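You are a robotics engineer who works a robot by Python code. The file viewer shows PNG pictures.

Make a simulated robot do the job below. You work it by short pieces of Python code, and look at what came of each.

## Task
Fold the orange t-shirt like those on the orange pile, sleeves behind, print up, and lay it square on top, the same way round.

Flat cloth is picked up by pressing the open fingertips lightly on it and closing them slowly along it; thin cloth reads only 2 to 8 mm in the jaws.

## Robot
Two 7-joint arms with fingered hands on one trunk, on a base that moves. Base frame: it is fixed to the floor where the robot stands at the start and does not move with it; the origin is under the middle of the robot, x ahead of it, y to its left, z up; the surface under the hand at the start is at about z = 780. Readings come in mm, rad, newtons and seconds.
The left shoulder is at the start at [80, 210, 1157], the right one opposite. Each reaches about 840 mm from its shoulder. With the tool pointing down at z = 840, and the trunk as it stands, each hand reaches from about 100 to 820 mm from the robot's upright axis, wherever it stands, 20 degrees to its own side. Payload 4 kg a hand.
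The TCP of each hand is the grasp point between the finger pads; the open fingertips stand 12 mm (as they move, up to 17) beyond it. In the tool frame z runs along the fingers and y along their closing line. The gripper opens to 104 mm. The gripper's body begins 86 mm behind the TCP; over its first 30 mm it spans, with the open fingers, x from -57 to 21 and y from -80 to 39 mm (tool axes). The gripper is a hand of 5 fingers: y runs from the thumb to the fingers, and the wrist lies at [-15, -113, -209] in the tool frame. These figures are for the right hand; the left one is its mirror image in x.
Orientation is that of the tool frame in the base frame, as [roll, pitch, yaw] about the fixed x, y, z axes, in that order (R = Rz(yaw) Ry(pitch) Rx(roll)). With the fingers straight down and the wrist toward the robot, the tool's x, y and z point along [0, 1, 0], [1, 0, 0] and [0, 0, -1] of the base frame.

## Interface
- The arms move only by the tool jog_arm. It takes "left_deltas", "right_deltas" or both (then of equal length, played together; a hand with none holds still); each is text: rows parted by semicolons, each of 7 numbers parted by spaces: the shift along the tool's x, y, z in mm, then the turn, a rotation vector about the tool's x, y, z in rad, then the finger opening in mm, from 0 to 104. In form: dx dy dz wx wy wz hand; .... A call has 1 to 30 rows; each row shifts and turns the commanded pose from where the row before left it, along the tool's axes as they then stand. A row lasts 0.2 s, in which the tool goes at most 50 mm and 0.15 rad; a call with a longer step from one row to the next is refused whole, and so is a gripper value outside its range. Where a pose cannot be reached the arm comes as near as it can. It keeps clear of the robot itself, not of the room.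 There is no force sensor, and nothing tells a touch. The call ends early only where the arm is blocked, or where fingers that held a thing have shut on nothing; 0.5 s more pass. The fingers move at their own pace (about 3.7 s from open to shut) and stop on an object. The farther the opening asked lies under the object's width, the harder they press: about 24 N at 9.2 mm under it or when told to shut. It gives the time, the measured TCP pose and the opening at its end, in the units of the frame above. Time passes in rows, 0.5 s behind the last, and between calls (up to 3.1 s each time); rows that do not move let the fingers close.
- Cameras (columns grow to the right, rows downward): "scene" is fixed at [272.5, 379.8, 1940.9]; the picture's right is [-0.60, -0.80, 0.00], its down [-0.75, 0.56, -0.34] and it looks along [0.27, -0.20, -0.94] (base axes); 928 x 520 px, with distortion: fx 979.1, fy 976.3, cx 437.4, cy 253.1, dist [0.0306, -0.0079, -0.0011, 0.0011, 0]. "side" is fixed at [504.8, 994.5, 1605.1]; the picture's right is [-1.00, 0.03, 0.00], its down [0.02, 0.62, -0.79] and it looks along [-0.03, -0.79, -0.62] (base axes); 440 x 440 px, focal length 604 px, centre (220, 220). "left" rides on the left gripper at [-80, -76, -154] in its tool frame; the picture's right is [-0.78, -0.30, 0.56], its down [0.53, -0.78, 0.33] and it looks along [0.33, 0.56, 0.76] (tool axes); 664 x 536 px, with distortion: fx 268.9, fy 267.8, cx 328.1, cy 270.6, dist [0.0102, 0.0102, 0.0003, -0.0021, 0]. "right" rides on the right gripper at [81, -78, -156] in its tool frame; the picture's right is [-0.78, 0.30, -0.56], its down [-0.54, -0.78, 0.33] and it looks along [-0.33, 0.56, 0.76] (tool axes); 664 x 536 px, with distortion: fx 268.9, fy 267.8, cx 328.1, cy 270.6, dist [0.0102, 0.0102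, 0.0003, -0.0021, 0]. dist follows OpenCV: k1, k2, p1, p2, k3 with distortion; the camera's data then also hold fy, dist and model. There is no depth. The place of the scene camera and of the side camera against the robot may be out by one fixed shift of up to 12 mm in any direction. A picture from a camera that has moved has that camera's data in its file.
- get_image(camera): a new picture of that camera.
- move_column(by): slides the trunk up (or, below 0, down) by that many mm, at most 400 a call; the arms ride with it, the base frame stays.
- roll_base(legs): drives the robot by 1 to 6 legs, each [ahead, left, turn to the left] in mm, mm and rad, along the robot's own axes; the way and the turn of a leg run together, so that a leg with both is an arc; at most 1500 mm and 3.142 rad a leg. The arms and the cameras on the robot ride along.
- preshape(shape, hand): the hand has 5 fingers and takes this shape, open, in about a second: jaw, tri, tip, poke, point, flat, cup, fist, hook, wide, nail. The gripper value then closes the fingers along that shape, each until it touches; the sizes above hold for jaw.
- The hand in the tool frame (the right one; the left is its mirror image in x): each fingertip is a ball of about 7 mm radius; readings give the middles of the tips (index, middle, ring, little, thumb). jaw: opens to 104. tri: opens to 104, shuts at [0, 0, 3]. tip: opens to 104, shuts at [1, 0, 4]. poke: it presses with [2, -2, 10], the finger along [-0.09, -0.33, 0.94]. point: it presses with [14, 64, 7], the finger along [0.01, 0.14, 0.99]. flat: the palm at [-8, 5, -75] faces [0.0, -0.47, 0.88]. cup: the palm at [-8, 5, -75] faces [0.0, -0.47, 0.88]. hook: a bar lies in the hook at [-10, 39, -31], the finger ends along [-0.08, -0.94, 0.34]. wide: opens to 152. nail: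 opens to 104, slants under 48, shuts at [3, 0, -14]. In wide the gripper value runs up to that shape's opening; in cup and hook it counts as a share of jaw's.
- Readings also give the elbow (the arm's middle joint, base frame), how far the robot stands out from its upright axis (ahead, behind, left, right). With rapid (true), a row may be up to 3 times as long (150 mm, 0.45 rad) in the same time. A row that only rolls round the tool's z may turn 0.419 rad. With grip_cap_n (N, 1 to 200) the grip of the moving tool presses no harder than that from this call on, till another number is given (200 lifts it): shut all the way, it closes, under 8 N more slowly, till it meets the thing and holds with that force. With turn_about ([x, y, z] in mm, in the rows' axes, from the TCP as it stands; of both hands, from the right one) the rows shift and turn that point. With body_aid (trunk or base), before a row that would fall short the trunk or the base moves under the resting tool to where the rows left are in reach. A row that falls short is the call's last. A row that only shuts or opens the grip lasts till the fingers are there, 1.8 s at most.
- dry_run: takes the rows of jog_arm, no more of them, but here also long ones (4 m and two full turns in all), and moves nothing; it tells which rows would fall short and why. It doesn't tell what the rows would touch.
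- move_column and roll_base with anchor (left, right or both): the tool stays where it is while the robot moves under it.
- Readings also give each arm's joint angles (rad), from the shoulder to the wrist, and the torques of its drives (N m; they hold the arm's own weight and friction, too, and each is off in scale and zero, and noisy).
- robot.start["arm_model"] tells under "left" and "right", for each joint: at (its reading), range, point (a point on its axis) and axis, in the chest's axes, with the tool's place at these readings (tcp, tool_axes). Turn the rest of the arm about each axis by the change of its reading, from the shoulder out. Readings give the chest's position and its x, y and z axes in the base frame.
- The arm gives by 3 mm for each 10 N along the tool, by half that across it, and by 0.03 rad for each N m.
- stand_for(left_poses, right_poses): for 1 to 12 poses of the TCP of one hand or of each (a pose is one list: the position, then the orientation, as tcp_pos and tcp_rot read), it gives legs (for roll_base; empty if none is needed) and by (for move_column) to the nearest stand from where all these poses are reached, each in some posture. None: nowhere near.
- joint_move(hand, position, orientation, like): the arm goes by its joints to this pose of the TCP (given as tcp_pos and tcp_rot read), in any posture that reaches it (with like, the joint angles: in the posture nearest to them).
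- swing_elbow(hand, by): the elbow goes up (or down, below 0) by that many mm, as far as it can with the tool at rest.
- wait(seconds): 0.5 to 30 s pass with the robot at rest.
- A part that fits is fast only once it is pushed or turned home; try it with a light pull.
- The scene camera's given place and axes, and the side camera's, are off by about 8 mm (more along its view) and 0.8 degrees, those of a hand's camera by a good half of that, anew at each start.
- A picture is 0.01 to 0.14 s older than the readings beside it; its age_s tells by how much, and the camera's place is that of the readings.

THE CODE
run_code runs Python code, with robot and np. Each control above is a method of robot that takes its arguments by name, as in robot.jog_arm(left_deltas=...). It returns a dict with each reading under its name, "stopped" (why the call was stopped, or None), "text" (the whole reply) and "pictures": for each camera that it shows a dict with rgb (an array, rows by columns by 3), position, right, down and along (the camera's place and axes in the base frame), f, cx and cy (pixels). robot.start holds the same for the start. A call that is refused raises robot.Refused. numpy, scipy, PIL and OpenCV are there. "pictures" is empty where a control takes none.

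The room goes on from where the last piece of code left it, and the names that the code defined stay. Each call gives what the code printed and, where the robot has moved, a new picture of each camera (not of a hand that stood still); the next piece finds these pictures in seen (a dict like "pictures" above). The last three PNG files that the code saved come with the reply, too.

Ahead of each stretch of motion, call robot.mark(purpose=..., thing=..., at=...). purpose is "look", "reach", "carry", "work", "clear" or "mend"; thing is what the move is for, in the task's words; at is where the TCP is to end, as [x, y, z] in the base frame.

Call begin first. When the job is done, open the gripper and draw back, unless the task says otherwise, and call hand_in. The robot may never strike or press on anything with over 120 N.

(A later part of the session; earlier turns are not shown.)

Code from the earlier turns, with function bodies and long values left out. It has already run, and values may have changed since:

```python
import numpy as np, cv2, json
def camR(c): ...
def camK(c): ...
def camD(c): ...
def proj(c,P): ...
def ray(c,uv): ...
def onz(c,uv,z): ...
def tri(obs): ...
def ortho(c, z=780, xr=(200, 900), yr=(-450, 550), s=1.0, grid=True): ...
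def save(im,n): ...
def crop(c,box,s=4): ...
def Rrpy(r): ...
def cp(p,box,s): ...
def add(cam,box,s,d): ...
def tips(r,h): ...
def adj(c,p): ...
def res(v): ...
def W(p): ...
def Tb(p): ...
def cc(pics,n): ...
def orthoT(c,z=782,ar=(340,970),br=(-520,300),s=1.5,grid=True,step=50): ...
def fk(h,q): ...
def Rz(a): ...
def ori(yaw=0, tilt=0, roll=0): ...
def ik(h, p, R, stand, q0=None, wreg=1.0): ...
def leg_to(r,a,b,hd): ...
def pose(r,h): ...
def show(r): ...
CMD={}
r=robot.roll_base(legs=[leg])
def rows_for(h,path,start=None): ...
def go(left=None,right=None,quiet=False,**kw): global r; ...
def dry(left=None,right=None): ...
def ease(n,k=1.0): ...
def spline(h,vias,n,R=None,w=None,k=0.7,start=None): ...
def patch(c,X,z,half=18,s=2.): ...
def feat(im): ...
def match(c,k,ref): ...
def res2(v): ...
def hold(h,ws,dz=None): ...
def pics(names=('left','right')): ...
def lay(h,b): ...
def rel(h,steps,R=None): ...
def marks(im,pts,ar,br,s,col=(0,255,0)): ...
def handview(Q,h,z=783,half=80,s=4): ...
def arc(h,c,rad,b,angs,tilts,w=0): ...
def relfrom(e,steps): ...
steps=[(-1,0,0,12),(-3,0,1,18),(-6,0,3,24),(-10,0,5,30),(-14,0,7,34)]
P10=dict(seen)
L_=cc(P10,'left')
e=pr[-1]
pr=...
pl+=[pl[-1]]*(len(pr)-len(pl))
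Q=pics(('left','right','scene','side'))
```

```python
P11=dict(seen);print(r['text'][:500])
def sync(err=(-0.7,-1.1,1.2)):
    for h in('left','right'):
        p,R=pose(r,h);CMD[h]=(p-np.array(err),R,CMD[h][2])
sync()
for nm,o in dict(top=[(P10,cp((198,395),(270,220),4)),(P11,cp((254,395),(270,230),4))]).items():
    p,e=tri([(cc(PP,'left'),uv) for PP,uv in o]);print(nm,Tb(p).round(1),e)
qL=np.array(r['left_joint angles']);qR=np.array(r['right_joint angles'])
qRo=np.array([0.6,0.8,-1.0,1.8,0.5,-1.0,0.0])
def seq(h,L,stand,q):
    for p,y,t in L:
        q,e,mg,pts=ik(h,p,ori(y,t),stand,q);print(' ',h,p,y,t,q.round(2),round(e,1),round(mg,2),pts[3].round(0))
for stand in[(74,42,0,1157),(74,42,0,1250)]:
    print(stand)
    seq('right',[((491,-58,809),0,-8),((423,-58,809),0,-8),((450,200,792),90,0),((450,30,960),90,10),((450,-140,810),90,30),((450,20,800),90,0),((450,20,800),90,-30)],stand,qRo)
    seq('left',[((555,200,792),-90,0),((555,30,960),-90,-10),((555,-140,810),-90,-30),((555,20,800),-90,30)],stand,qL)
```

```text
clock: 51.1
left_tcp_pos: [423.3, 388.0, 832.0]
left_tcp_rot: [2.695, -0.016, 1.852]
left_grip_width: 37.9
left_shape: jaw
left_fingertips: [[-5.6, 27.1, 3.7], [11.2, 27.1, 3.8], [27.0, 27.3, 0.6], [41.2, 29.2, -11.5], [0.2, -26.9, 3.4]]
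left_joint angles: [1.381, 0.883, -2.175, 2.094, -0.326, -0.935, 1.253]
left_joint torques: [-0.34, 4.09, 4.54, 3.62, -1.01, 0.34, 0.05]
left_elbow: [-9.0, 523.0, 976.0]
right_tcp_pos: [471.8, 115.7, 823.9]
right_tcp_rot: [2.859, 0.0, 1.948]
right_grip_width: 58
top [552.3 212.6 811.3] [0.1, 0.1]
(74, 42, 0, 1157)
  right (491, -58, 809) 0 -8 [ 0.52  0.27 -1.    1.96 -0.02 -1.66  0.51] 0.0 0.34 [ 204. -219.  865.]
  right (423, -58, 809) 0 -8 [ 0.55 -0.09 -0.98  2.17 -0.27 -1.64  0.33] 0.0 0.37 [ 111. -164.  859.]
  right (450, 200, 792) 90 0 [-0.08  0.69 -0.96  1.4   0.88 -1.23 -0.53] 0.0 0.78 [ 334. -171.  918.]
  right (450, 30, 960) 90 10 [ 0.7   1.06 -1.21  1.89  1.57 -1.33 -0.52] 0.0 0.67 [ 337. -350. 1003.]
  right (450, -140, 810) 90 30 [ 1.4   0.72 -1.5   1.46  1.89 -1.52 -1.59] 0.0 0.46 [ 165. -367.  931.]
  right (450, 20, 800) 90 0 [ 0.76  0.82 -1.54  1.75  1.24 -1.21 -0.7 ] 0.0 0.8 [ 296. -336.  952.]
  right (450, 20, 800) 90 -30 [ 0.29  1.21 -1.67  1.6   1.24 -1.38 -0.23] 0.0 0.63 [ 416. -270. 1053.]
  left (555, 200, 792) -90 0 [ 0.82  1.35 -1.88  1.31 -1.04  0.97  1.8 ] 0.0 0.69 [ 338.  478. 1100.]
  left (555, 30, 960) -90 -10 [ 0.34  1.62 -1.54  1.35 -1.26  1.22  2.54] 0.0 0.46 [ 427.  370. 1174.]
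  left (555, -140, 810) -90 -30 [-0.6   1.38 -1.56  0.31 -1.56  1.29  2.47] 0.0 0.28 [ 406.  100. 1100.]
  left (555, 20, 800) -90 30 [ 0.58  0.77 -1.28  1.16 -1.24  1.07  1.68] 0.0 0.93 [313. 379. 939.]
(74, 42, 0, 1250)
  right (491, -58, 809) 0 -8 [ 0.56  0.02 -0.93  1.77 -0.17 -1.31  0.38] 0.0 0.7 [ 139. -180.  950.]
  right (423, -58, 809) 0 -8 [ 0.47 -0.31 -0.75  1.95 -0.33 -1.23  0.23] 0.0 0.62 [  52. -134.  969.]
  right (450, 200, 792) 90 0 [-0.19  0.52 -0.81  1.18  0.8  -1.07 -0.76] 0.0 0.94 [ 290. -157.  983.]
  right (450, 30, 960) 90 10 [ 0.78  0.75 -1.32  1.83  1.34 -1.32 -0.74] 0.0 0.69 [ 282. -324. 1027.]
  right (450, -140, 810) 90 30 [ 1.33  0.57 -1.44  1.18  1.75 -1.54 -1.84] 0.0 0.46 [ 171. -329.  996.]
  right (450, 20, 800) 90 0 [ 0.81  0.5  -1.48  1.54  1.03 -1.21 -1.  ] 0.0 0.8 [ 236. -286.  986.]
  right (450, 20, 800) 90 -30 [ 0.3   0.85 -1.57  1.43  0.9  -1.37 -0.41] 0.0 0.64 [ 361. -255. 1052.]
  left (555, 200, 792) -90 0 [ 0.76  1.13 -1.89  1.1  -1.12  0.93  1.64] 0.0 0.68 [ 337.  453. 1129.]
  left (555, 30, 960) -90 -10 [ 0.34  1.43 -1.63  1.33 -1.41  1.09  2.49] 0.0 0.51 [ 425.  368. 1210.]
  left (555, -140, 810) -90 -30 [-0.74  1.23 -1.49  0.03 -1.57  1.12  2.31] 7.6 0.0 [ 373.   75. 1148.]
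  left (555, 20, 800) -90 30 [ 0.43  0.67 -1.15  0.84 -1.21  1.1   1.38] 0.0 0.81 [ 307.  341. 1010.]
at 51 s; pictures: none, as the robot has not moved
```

```python
robot.mark(purpose='mend',thing='right elbow away from the trunk, to smooth the orange t-shirt',at=r['right_tcp_pos'])
r=robot.swing_elbow(hand='right',by=-300);show(r);print(r['text'][:300])
sync()
pr=spline('right',[(490,-60,822),(493,-58,814)],4,ori(0,-8),60,k=0.4)
e=pr[-1]
pr+=[(np.array(p,float),e[1],60.) for p in[(491,-58,809.5),(484,-58,808.5),(472,-58,808.5),(459,-58,808.5),(446,-58,808.5),(433,-58,808.5),(423,-58,810),(417,-58,822),(417,-56,845)]]
dry(None,pr)
```

```text
t 52.3 stopped None base [74.4 42. ] -0.1 chest z 1156.2
left [536.7 205.4 832.6] w 37.9  err [-0.4 -0.6  1.8] [0. 0. 0.] elbow [184. 490. 976.]
   q [1.379, 0.888, -2.168, 2.098, -0.318, -0.937, 1.25] tau [-0.69, 4.64, 4.62, 4.01, -0.92, 0.23, -0.03]
   tips [[-5.6, 27.1, 3.7], [11.2, 27.1, 3.8], [27.0, 27.3, 0.6], [41.2, 29.2, -11.5], [0.2, -26.9, 3.4]] z [840.9 841.1 844.3 856.2 817.9]
right [481.1 -66.3 824.8] w 58.8  err [-0.9 -1.2  2.1] [ 0.  -0.2 -0. ] elbow [  80.  102. 1047.]
   q [-1.784, 1.159, 2.211, 2.178, -0.031, -0.693, -1.089] tau [0.72, 6.65, -3.91, 4.59, 0.64, 0.24, 0.17]
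   tips [[5.9, 36.6, 4.4], [-11.0, 37.2, 4.2], [-27.8, 37.2, 0.4], [-43.1, 40.0, -13.3], [0.2, -38.0, 3.8]] z [830.9 831.3 834.9 848.9 810.4]
clock: 52.3
left_tcp_pos: [423.4, 388.6, 832.6]
left_tcp_rot: [2.695, -0.016, 1.852]
left_grip_width: 37.9
left_shape: jaw
left_fingertips: [[-5.6, 27.1, 3.7], [11.2, 27.1, 3.8], [27.0, 27.3, 0.6], [41.2, 29.2, -11.5], [0.2, -26.9, 3.4]]
left_joint angles: [1.379, 0.888, -2.168, 2.098, -0.318, -0.93
every row is in reach
right fingertips at the last pose, as now bent (base frame): [[439.0, 118.0, 836.0], [446.0, 102.0, 836.0], [453.0, 88.0, 840.0], [463.0, 75.0, 852.0], [373.0, 85.0, 847.0]]
at 52 s; pictures: scene, side
```

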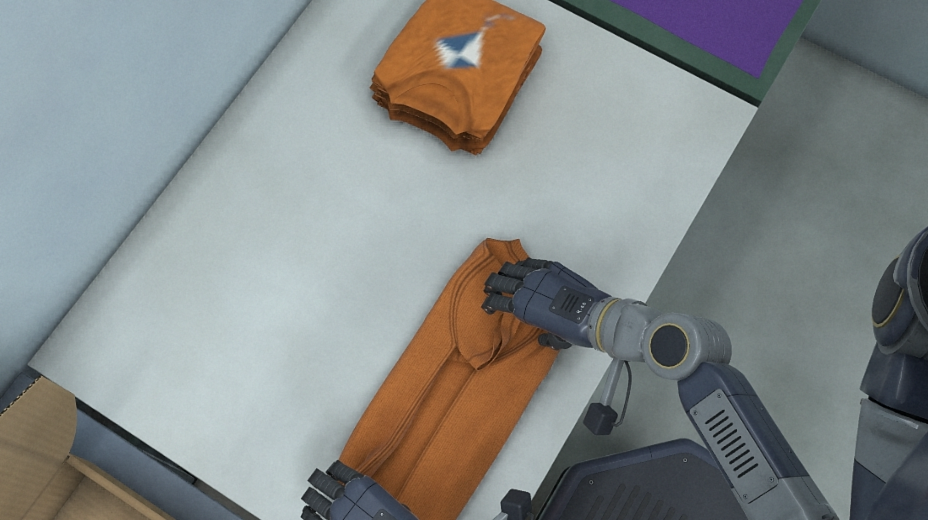

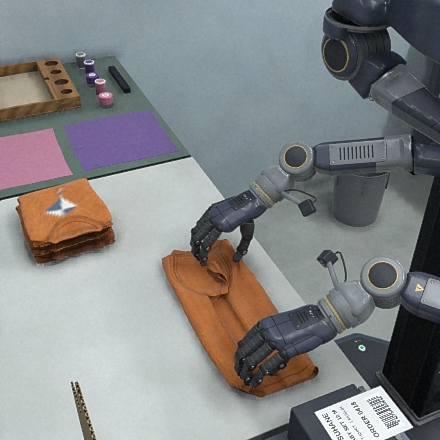

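```python
def ok(left=None,right=None):
    a={h+'_deltas':rows_for(h,p) for h,p in(('left',left),('right',right)) if p is not None}
    t=robot.dry_run(**a)['text'];good='every row is in reach' in t
    if not good: print(t[:700])
    return good
pr=spline('right',[(490,-60,822),(493,-58,814)],5,ori(0,-8),60,k=0.4);e=pr[-1]
pr+=[(np.array(p,float),e[1],60.) for p in[(491,-58,808.5),(484,-58,807.5),(474,-58,807.5),(463,-58,807.5),(452,-58,807.5),(441,-58,807),(432,-58,805.5)]]
pl=spline('left',[(548,203,828),(554,202,819)],5,ori(0,-8),52,k=0.4);e=pl[-1]
pl+=[(np.array(p,float),e[1],52.) for p in[(552,202,814),(546,202,813),(538,202,813),(528,202,812.5),(518,202,811.5),(509,202,809.5),(502,202,806)]]
if ok(pl,pr):
    robot.mark(purpose='work',thing='smooth the curled sleeve tip and hem corner of the orange t-shirt',at=W((432,-58,806)).tolist())
    go(pl,pr)
    Q=pics(('left','right','scene','side'))
    save(crop(Q['side'],(130,210,340,440),5),'a.png')
    save(orthoT(cc(Q,'scene'),z=788,ar=(380,710),br=(-220,280),s=2.4),'b.png')
    save(np.hstack([crop(Q['left'],(270,220,490,440),4),crop(Q['right'],(180,200,400,420),4)]),'c.png')
```

```text
t 56.3 stopped None base [74.4 42. ] -0.1 chest z 1157.1
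left [502.  201.1 807.3] w 49.9  err [-0.  -0.9  1.3] [ 0.  -0.2  0.1] elbow [ 382.  432. 1237.]
   q [0.621, 1.794, -2.309, 1.993, 0.764, -0.813, 1.827] tau [-0.28, 8.28, 4.23, 0.03, -0.38, -0.1, -0.04]
   tips [[-6.0, 33.5, 4.2], [10.8, 32.7, 3.8], [26.9, 34.2, -0.5], [42.3, 35.5, -11.3], [-0.3, -34.7, 3.2]] z [798.6 799.1 803.1 813.7 808.9]
right [431.6 -59.7 806. ] w 58.8  err [-0.4 -1.7  0.5] [-0.  -0.  -0.1] elbow [ 159.  132. 1140.]
   q [-1.503, 1.48, 2.136, 2.157, -0.684, -0.841, -1.026] tau [0.72, 8.29, -3.98, 1.95, 0.37, 0.05, 0.2]
   tips [[5.6, 37.5, 4.3], [-11.0, 37.2, 4.2], [-27.8, 37.2, 0.4], [-43.1, 40.0, -13.3], [0.2, -38.0, 3.8]] z [796.5 796.7 800.4 813.6 807.5]
at 56 s; pictures: scene, right, left, side, a.png, b.png, c.png
```

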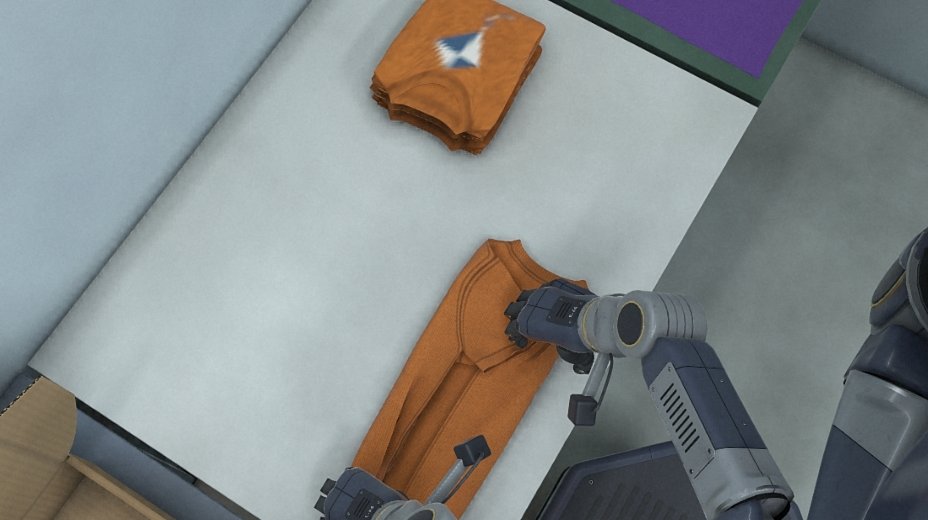

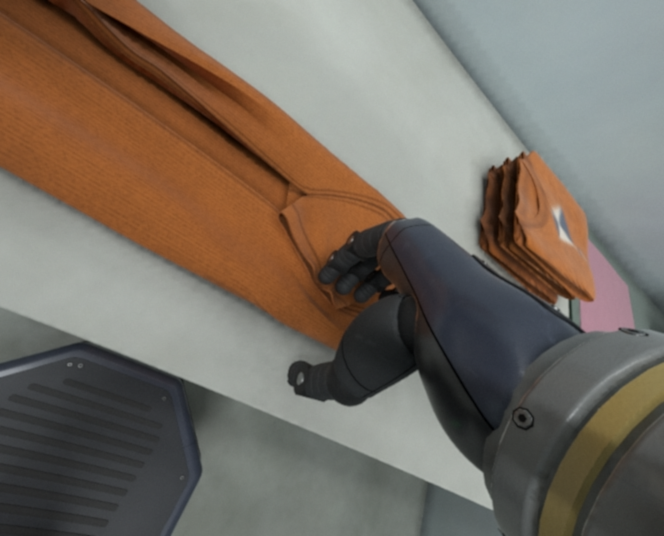

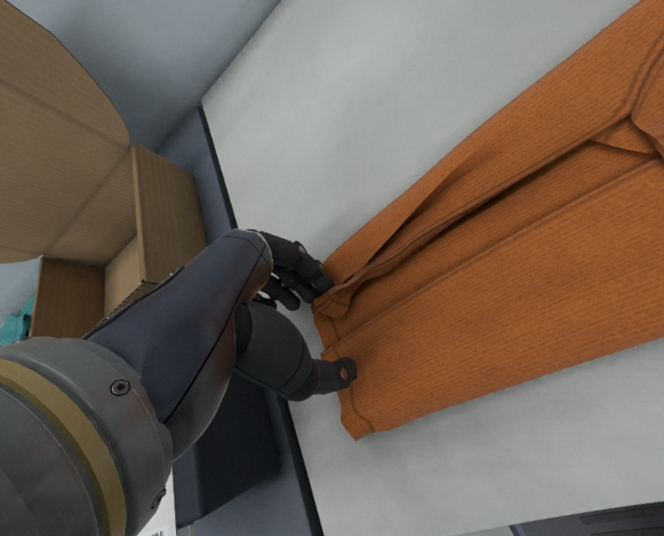

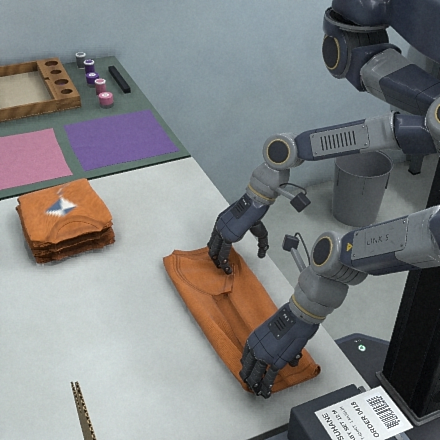

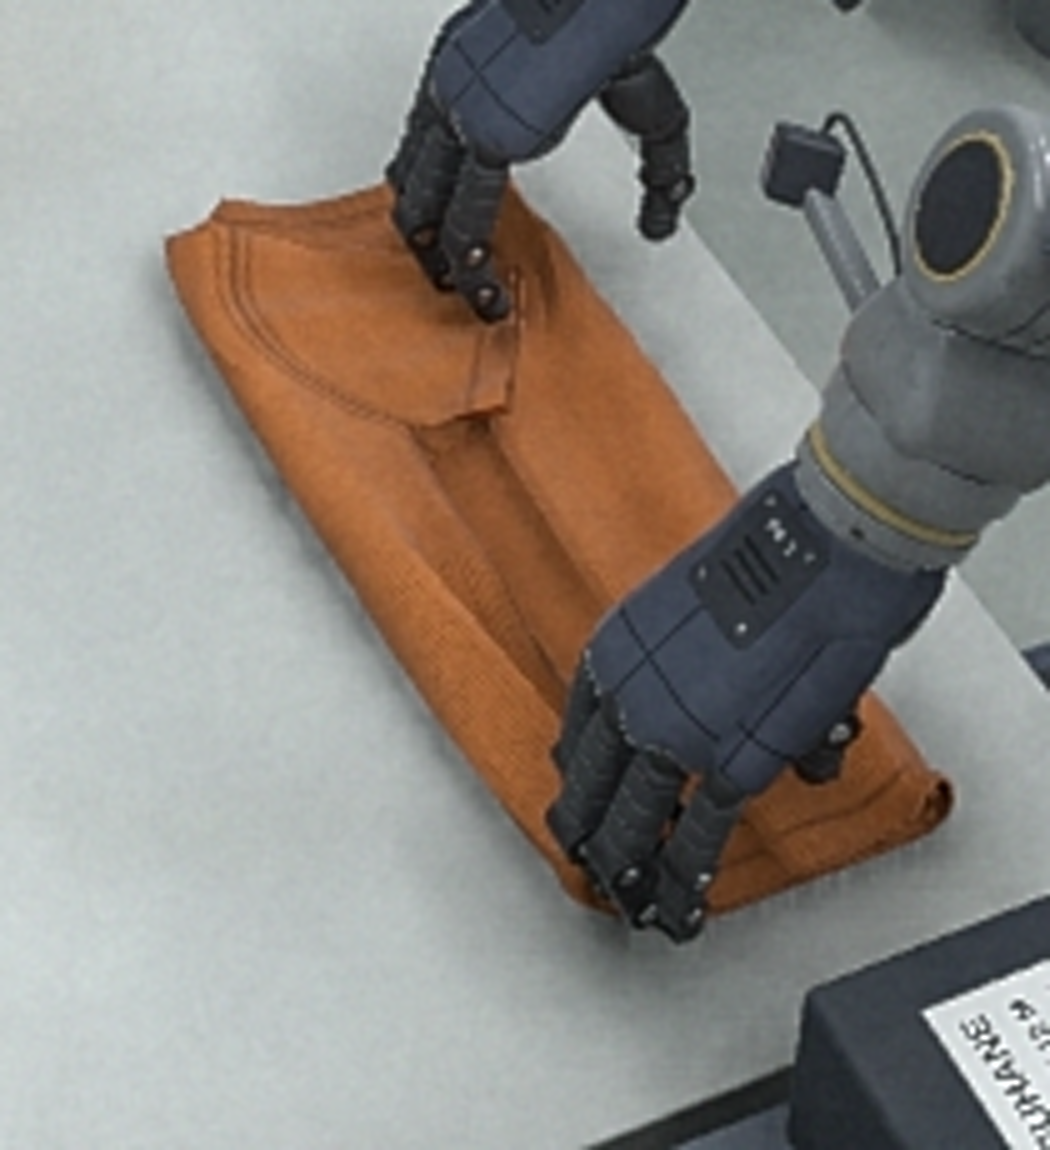

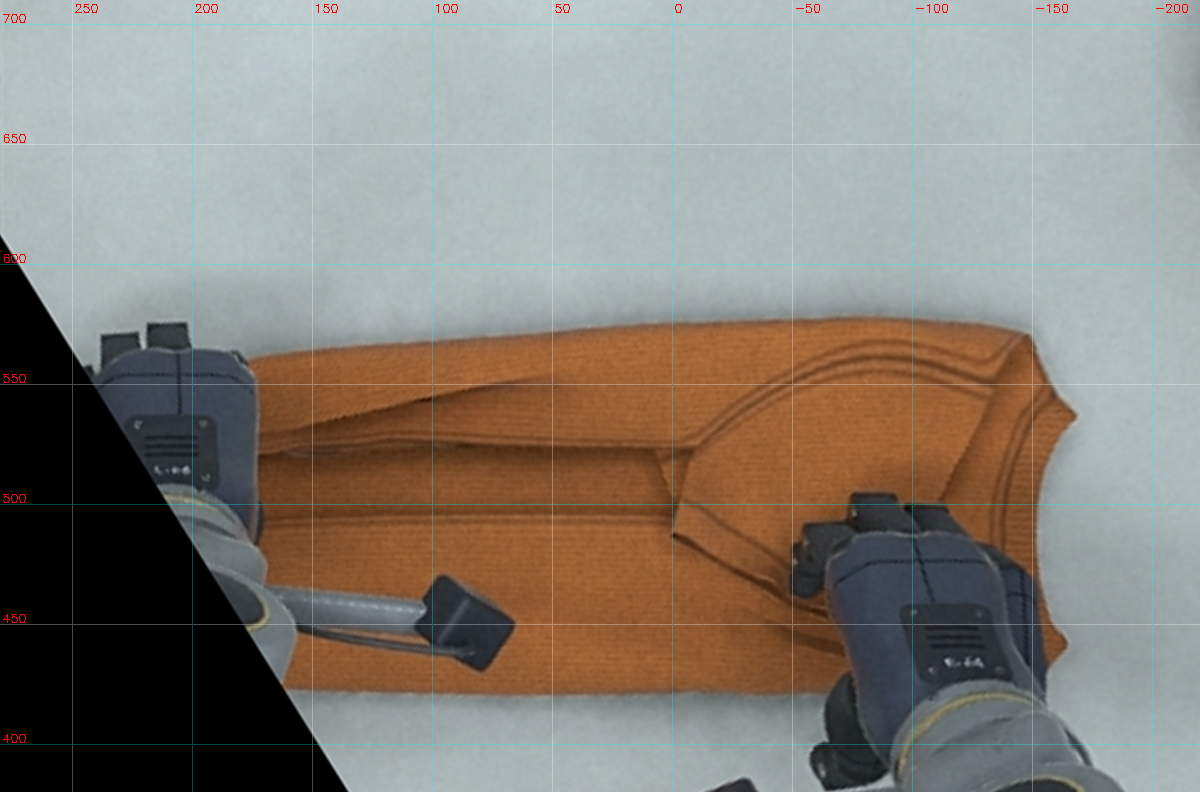

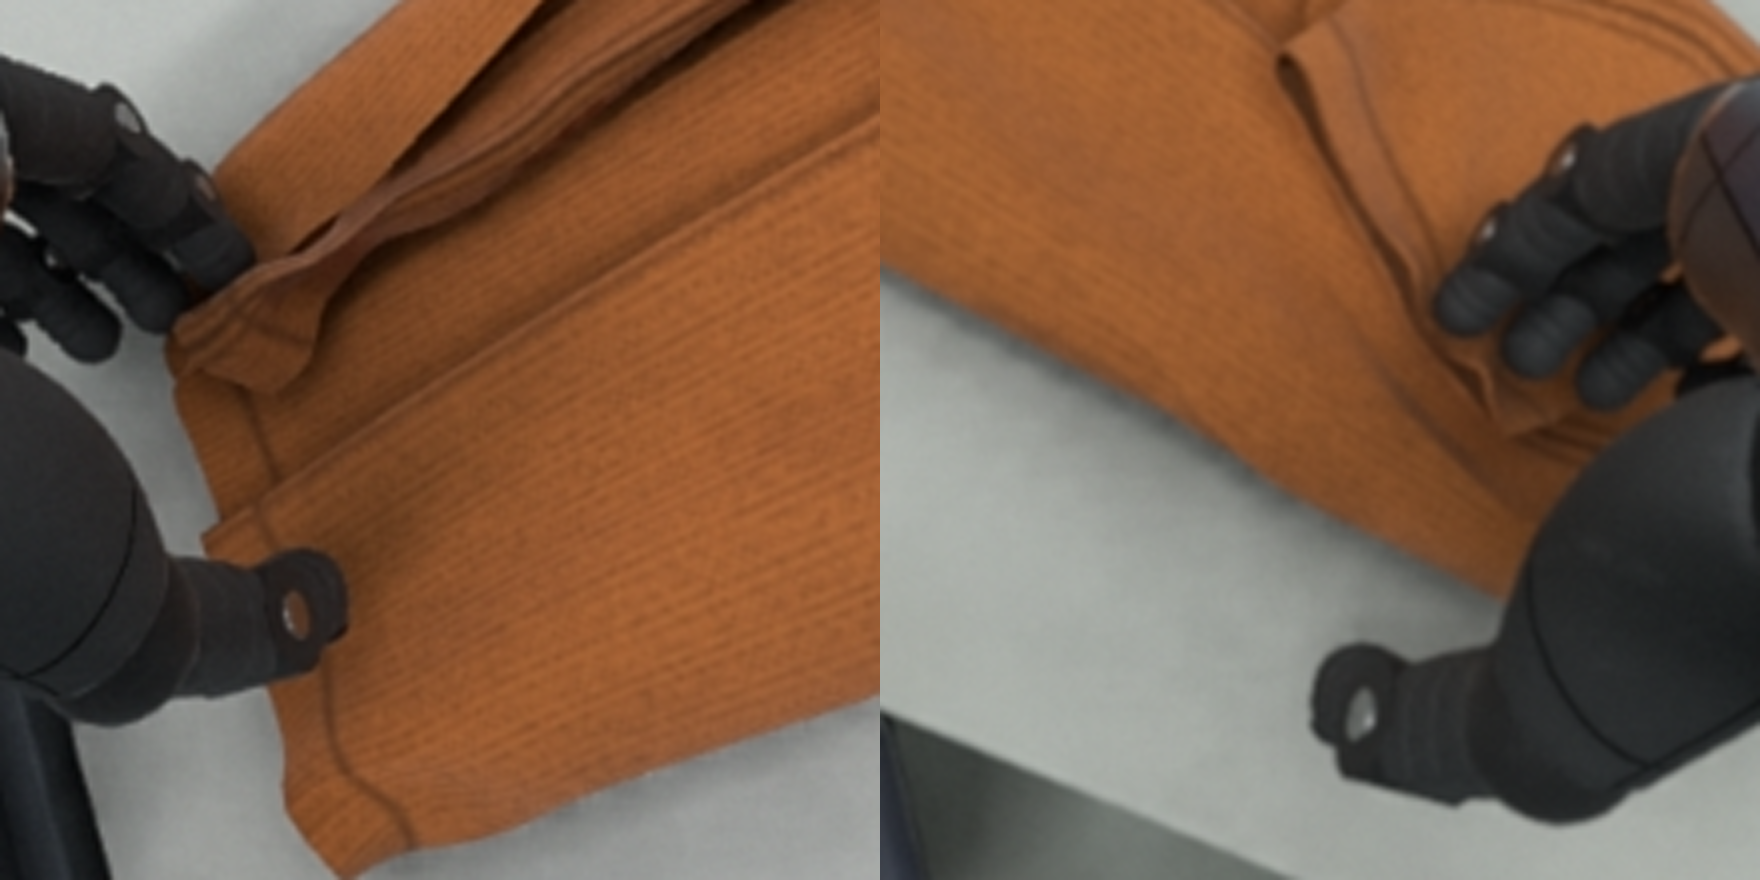

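```python
P12=dict(seen)
pr=spline('right',[(438,-52,824),(485,-8,828),(503,2,813),(505,3,807.5)],8,None,60,k=0.4);e=pr[-1]
pr+=[(np.array(p,float),e[1],60.) for p in[(508,3,807),(513,3,807),(518,3,807),(523,3,807),(527,3,807),(529,3,807)]]
e=CMD['left'];pl=[e]*7
pl+=[(np.array(p,float),e[1],52.) for p in[(505,202,805),(512,202,805),(520,202,805),(528,202,805),(535,202,805),(540,202,805),(543,202,805)]]
if ok(pl,pr):
    robot.mark(purpose='mend',thing='roll the far side fold of the orange t-shirt back out to the width of the pile',at=W((543,202,805)).tolist())
    go(pl,pr)
    Q=pics(('left','right','scene','side'))
    save(crop(Q['side'],(130,210,340,440),5),'a.png')
    save(orthoT(cc(Q,'scene'),z=788,ar=(380,710),br=(-220,280),s=2.4),'b.png')
    save(np.hstack([crop(Q['left'],(270,220,490,440),4),crop(Q['right'],(180,200,400,420),4)]),'c.png')
```

```text
right hand would fall short: row 1, 2, 3, 4 (row 1: the arm would meet the robot's body; short by 9.0 mm and 0.0 rad; another posture of the arm reaches the last pose; with body_aid the robot looks for a place from which the rows are in reach)
left fingertips at the last pose, as now bent (base frame): [[463.0, 392.0, 797.0], [456.0, 408.0, 797.0], [452.0, 424.0, 801.0], [449.0, 439.0, 813.0], [399.0, 374.0, 807.0]]
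right fingertips at the last pose, as now bent (base frame): [[522.0, 215.0, 798.0], [529.0, 199.0, 798.0], [536.0, 184.0, 802.0], [545.0, 171.0, 815.0], [456.0, 182.0, 810.0]]
at 56 s; pictures: scene, side
```

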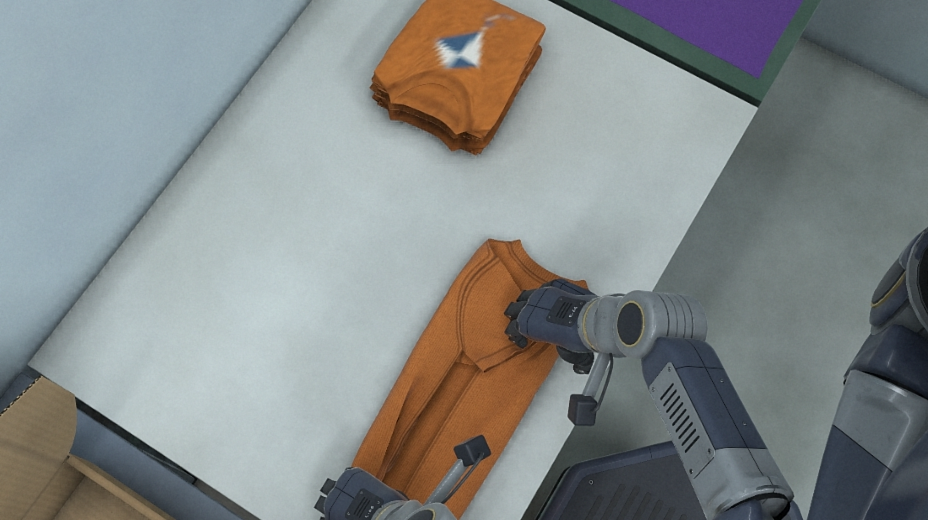

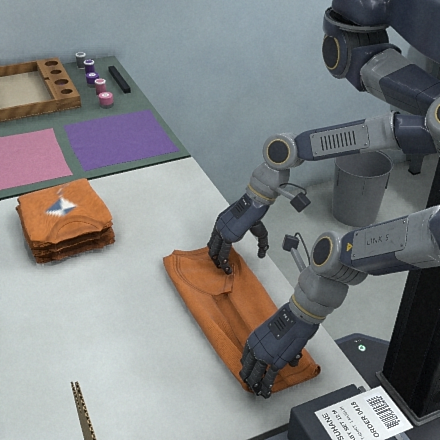

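```python
for v1,t in [((445,-58,822),-8),((445,-66,822),-8),((438,-58,824),0),((445,-58,826),4),((432,-66,826),-4),((432,-58,826),-8)]:
    e=CMD['right'];p=[(np.array(v1,float),ori(0,t),60.)]
    p+=spline('right',[(485,-30,830),(503,2,813),(505,3,807.5)],6,ori(0,-8),60,k=0.4,start=p[-1])
    print(v1,t,robot.dry_run(right_deltas=rows_for('right',p))['text'][:170])
```

```text
(445, -58, 822) -8 every row is in reach
right fingertips at the last pose, as now bent (base frame): [[500.0, 205.0, 799.0], [506.0, 190.0, 799.0], [514.0, 175.0, 803.0], [523.0, 162.0, 81
(445, -66, 822) -8 every row is in reach
right fingertips at the last pose, as now bent (base frame): [[500.0, 205.0, 799.0], [506.0, 190.0, 799.0], [514.0, 175.0, 802.0], [523.0, 162.0, 81
(438, -58, 824) 0 right hand would fall short: row 1 (row 1: the arm would meet the other arm; short by 18.0 mm and 0.122 rad; another posture of the arm reaches the last pose; with body_a
(445, -58, 826) 4 right hand would fall short: row 1, 2, 3, 4, 5, 6 (row 1: the arm would meet the other arm; short by 23.0 mm and 0.192 rad; another posture of the arm reaches the last po
(432, -66, 826) -4 right hand would fall short: row 1 (row 1: the arm would meet the other arm; short by 19.0 mm and 0.052 rad; another posture of the arm reaches the last pose; with body_a
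(432, -58, 826) -8 right hand would fall short: row 1 (row 1: the arm would meet the robot's body; short by 17.0 mm and 0.0 rad; another posture of the arm reaches the last pose; with body_
at 56 s; pictures: scene, side
```

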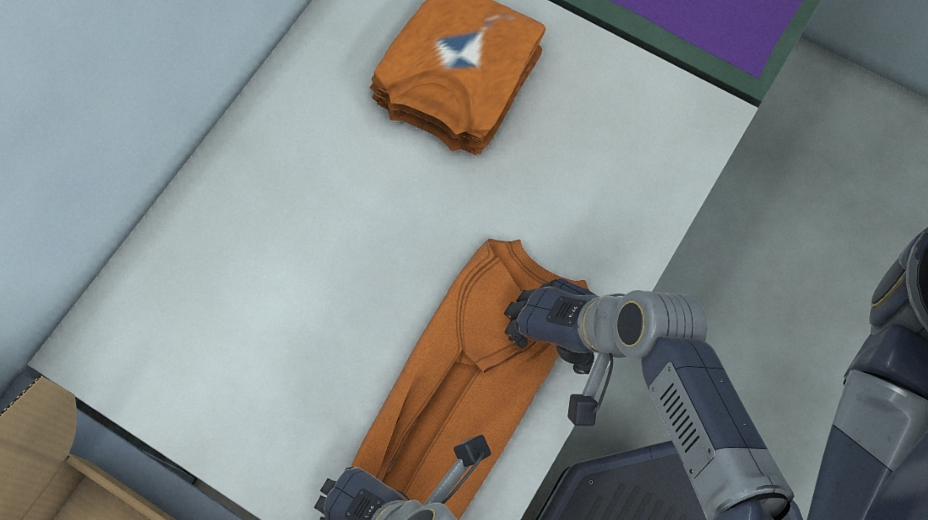

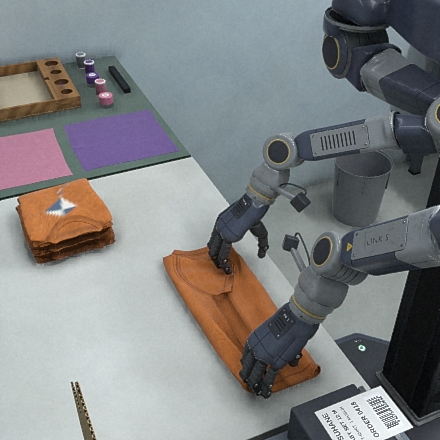

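```python
e=CMD['right'];pr=[(np.array((445,-58,822.)),e[1],60.)]
pr+=spline('right',[(485,-42,829),(505,-30,814),(507,-29,808)],5,None,60,k=0.4,start=pr[-1])
pr+=[(np.array(p,float),e[1],60.) for p in[(509,-29,807.5),(513,-29,807.5),(517,-29,807.5),(521,-29,807.5),(525,-29,807.5),(528,-29,807.5),(530,-29,807.5)]]
e=CMD['left'];pl=[e]*6
pl+=[(np.array(p,float),e[1],52.) for p in[(505,202,805),(512,202,805),(520,202,805),(528,202,805),(535,202,805),(540,202,805),(543,202,805)]]
if ok(pl,pr):
    robot.mark(purpose='mend',thing='roll the far side fold of the orange t-shirt back out to the width of the pile',at=W((543,202,805)).tolist())
    go(pl,pr)
    Q=pics(('left','right','scene','side'))
    save(crop(Q['side'],(130,210,340,440),5),'a.png')
    save(orthoT(cc(Q,'scene'),z=788,ar=(380,710),br=(-220,280),s=2.4),'b.png')
    save(np.hstack([crop(Q['left'],(270,220,490,440),4),crop(Q['right'],(180,200,400,420),4)]),'c.png')
```

```text
t 59.9 stopped None base [74.4 42. ] -0.1 chest z 1156.7
left [542.2 200.2 806.4] w 52.3  err [-0.8 -1.8  1.4] [ 0.  -0.1  0.1] elbow [ 381.  441. 1213.]
   q [0.644, 1.719, -2.213, 1.852, 0.876, -0.82, 1.611] tau [-0.2, 8.28, 5.08, 0.16, -0.55, -0.04, 0.02]
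   tips [[-6.0, 33.5, 4.2], [10.8, 32.7, 3.8], [26.9, 34.2, -0.5], [42.3, 35.5, -11.3], [0.0, -35.2, 3.1]] z [797.6 798.2 802.2 812.7 808.2]
right [529.6 -30.8 807.7] w 58.8  err [-0.4 -1.8  0.2] [-0.  -0.  -0.1] elbow [ 219.  124. 1135.]
   q [-1.293, 1.47, 1.976, 1.815, -0.984, -0.808, -0.787] tau [0.85, 9.47, -4.74, 0.82, 0.48, 0.21, 0.15]
   tips [[5.6, 37.5, 4.3], [-11.0, 37.2, 4.2], [-27.8, 37.2, 0.4], [-43.1, 40.0, -13.3], [0.2, -38.0, 3.8]] z [798.2 798.4 802.1 815.3 809.2]
at 60 s; pictures: scene, right, left, side, a.png, b.png, c.png
```

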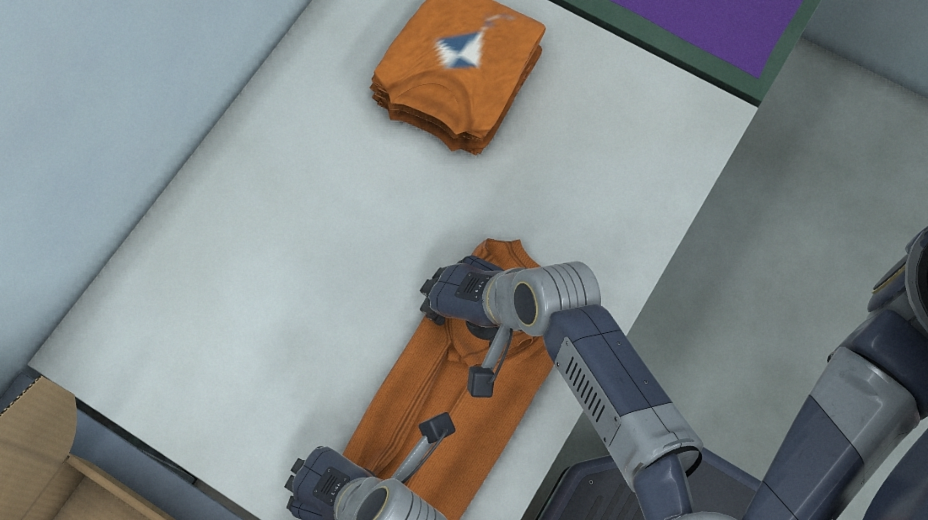

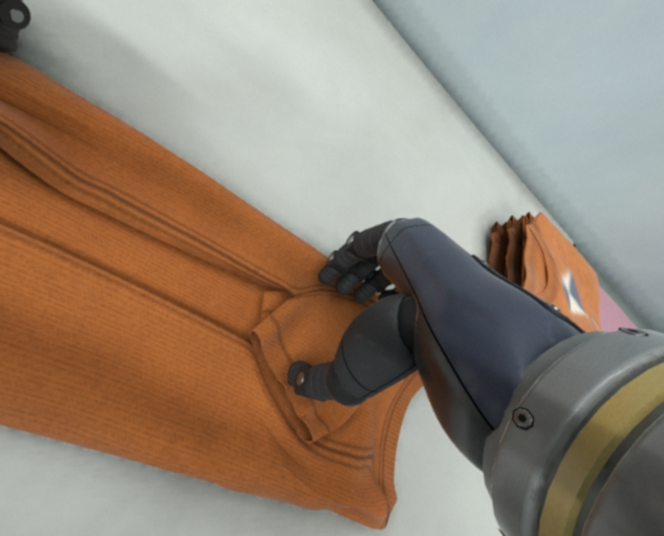

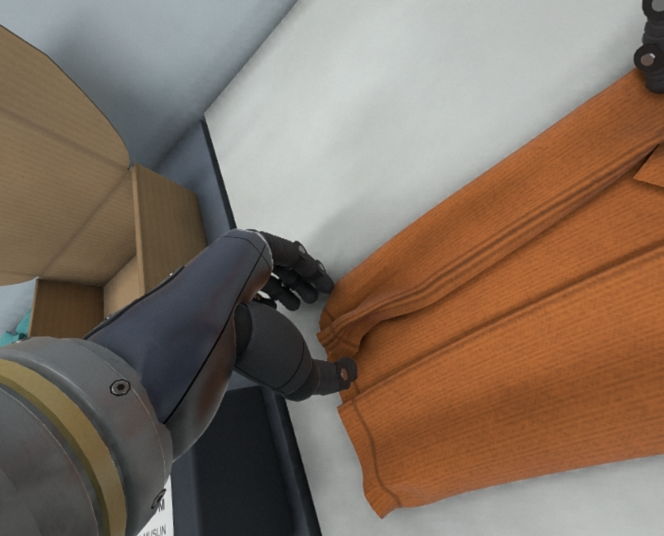

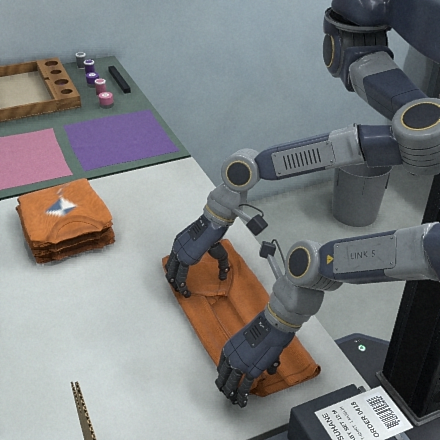

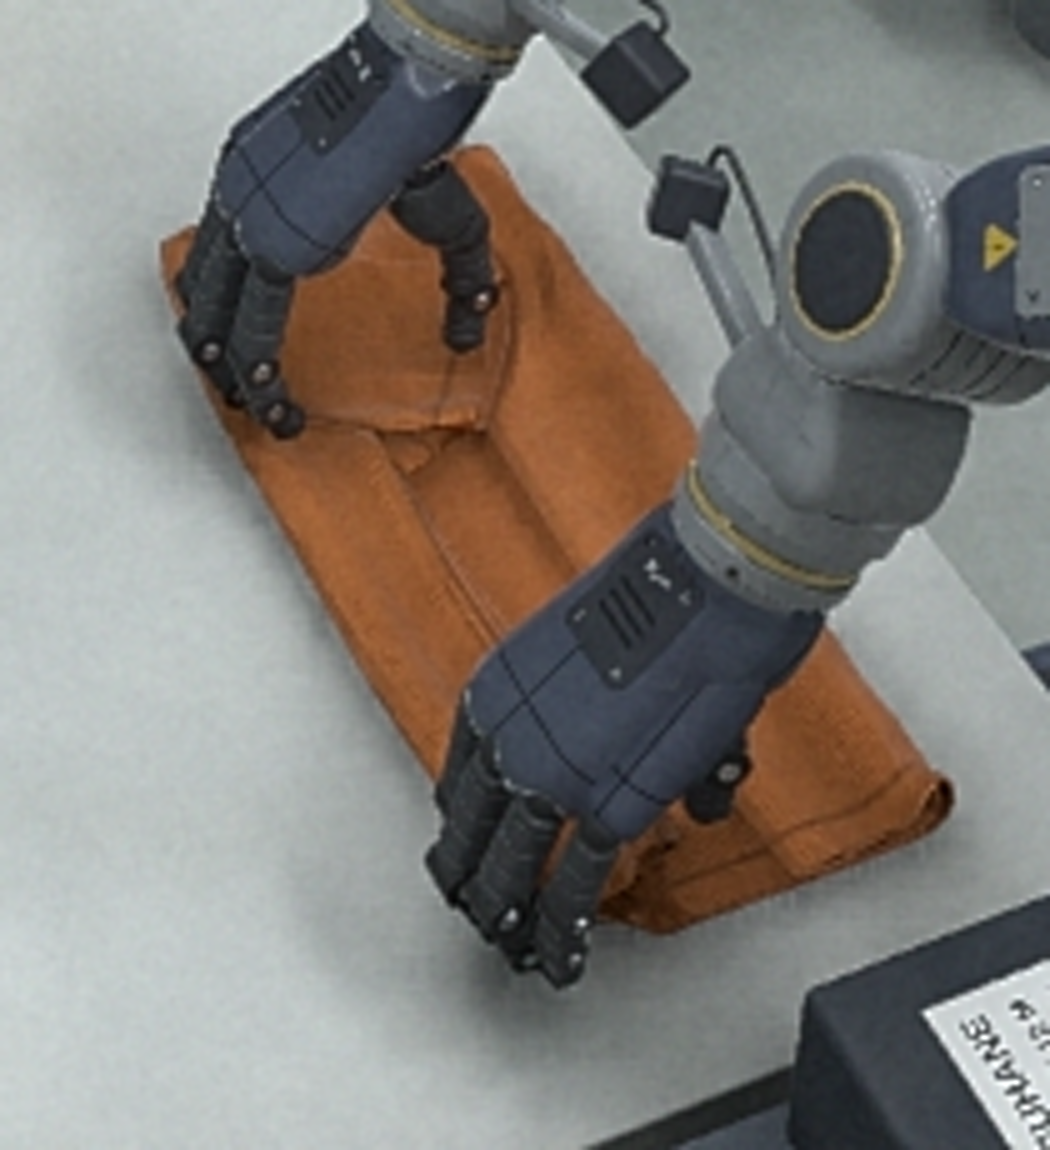

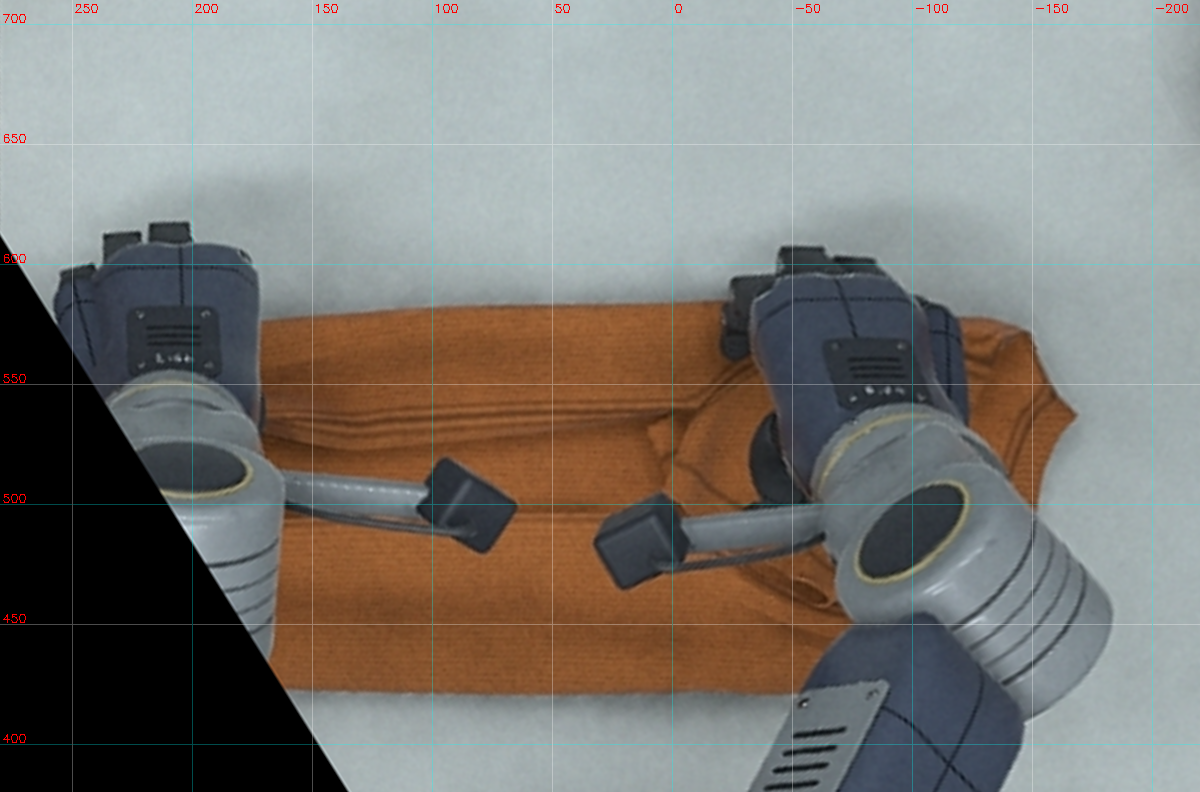

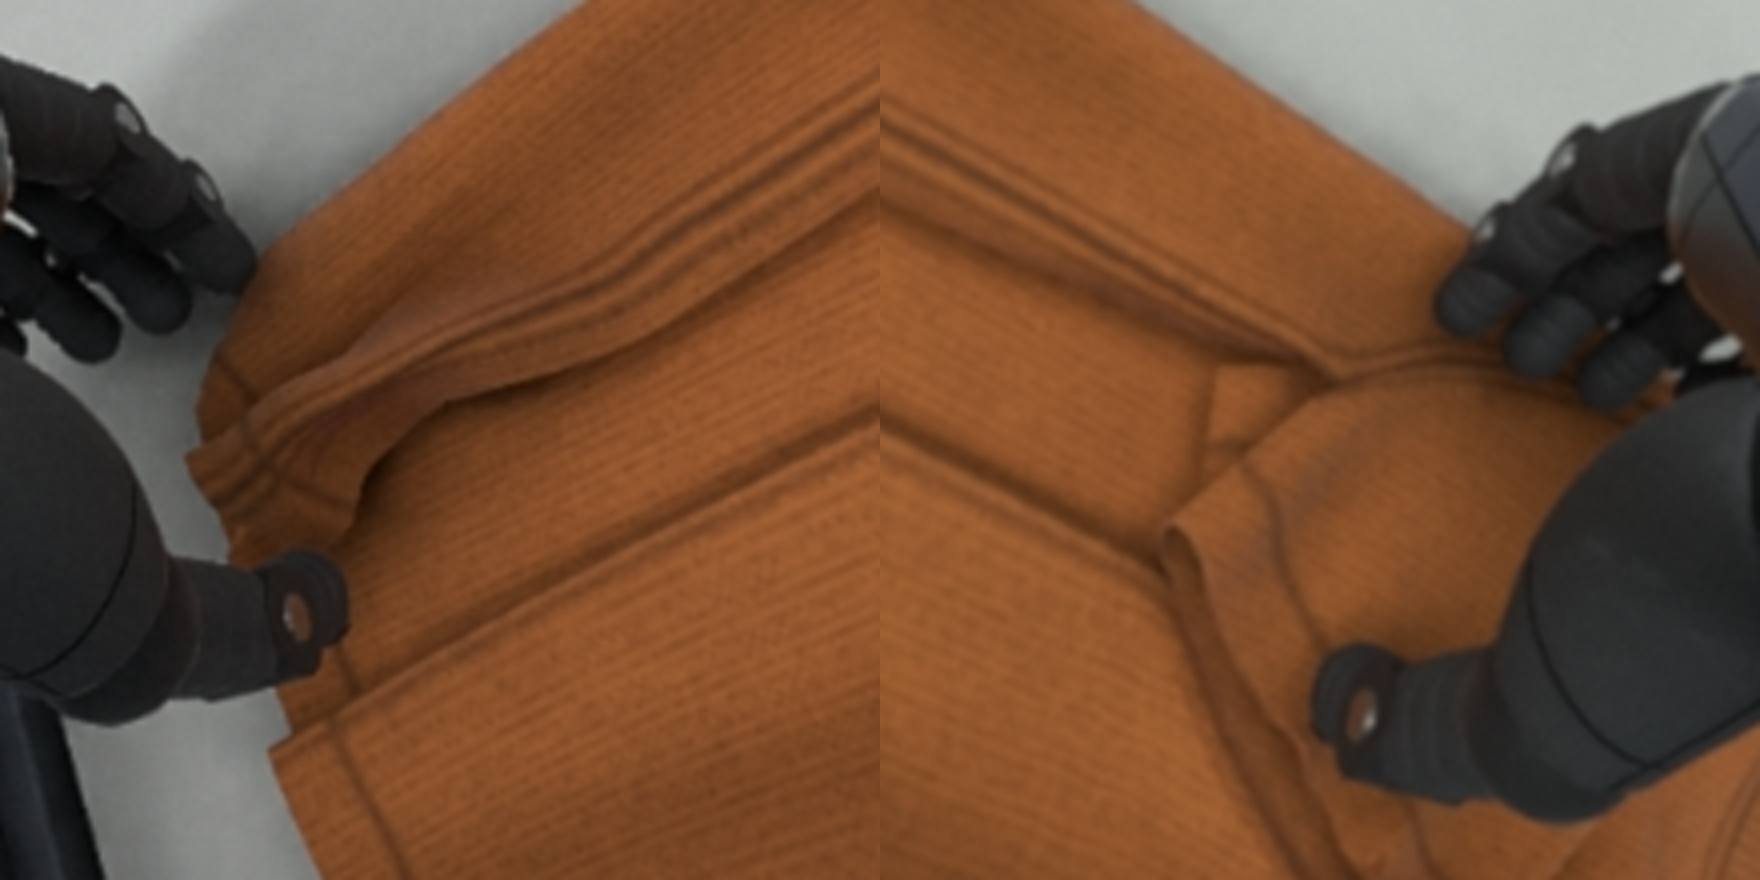

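```python
P13=dict(seen)
e=CMD['left']
pl=[(e[0]+np.array([2,0,8.]),e[1],52.),(e[0]+np.array([2,0,24.]),e[1],46.)]
pl+=spline('left',[(520,199,850),(495,198,842),(489,197.5,818)],16,ori(-90,1),31,k=0.35,start=pl[-1])
e=CMD['right']
pr=[(e[0]+np.array([1,0,8.]),e[1],60.),(e[0]+np.array([2,0,24.]),e[1],60.)]
pr+=spline('right',[(545,-60,880),(580,-150,935)],16,ori(0,0),60,k=0.6,start=pr[-1])
print(ok(pl,pr))
stand=(74.4,42,0,1157)
q0,*_=ik('right',pr[-1][0],pr[-1][1],stand,r['right_joint angles'],wreg=0.3)
q1,e1,mg,pts=ik('right',(520,-320,950),ori(70,0),stand,np.array([1.0,1.0,-1.4,1.7,1.3,-1.4,-0.7]))
print(q0.round(2),q1.round(2),e1,mg,pts[3].round(0))
for u in np.linspace(0,1,9):
    p,R,pts=fk('right',q0+(q1-q0)*u);o=np.array([74.4,42,1157]);print((p+o).round(0),R[:,2].round(2),(pts[3]+o).round(0))
```

```text
True
[-0.97  1.45  1.53  1.91 -0.94 -1.27 -0.99] [ 1.32  1.33 -1.27  1.41  1.87 -1.56 -1.13] 0.002469399221547412 0.4440823980582671 [ 207. -455. 1079.]
[ 580. -150.  935.] [-0.  0. -1.] [ 304.   87. 1120.]
[ 670. -230. 1099.] [ 0.48 -0.07 -0.88] [ 370.   31. 1109.]
[ 687. -274. 1260.] [ 0.77 -0.21 -0.6 ] [ 418.  -42. 1098.]
[ 676. -259. 1363.] [ 0.9  -0.27 -0.35] [ 442. -128. 1090.]
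[ 676. -217. 1377.] [ 0.93 -0.25 -0.27] [ 440. -218. 1083.]
[ 687. -197. 1306.] [ 0.89 -0.22 -0.4 ] [ 410. -302. 1079.]
[ 678. -222. 1182.] [ 0.73 -0.22 -0.65] [ 358. -374. 1077.]
[ 621. -275. 1051.] [ 0.4  -0.18 -0.9 ] [ 287. -426. 1077.]
[ 520. -320.  950.] [-0. -0. -1.] [ 207. -455. 1079.]
at 60 s; pictures: scene, side
```

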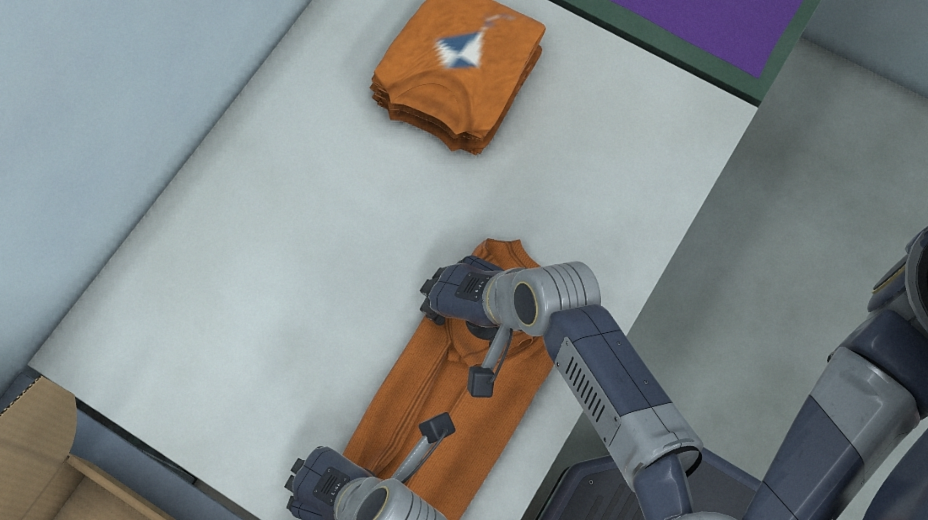

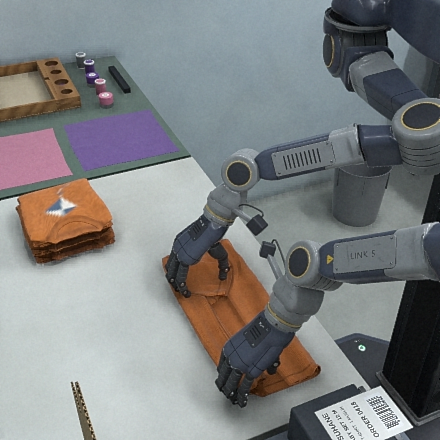

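```python
e=CMD['right']
pr=[(e[0]+np.array([1,0,8.]),e[1],60.),(e[0]+np.array([2,0,24.]),e[1],60.)]
pr+=spline('right',[(560,-70,875),(590,-200,905),(560,-330,910)],16,ori(65,8),60,k=0.4,start=pr[-1])
if ok(pl,pr):
    robot.mark(purpose='reach',thing='hem of the orange t-shirt',at=W((488,197,795)).tolist())
    go(pl,pr)
    Q=pics(('left','right','scene','side'))
    save(crop(Q['side'],(130,210,340,440),5),'a.png')
    save(orthoT(cc(Q,'scene'),z=788,ar=(380,710),br=(-220,280),s=2.4),'b.png')
    save(handview(Q,'left',787,100,4),'c.png')
```

```text
t 64.7 stopped None base [74.4 42. ] -0.1 chest z 1156.7
left [488.2 196.4 818.4] w 31.7  err [-0.8 -1.1  0.4] [-0.3 -0.2 -0.1] elbow [ 292.  515. 1111.]
   q [1.028, 1.398, -1.895, 1.667, 1.998, -0.906, -1.183] tau [-0.02, 7.35, 6.15, 1.44, 0.74, 0.29, 0.02]
   tips [[-6.0, 23.2, 4.0], [10.8, 22.9, 5.0], [27.0, 23.5, 0.2], [42.1, 24.7, -11.8], [0.3, -23.2, 2.2]] z [814.9 814.  818.8 830.9 815.7]
right [ 559.5 -332.3  909.8] w 58.8  err [-0.5 -2.3 -0.2] [ 0.2 -0.2 -0.2] elbow [ 452. -186. 1189.]
   q [0.119, 1.656, 1.902, 1.229, -1.257, -1.902, -2.426] tau [0.57, 12.99, -3.47, -1.38, 0.67, -0.84, 0.21]
   tips [[5.6, 37.5, 4.3], [-11.0, 37.2, 4.2], [-27.8, 37.2, 0.4], [-43.1, 40.0, -13.3], [0.2, -38.0, 3.8]] z [910.9 911.  914.8 928.8 900.6]
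at 65 s; pictures: scene, right, left, side, a.png, b.png, c.png
```

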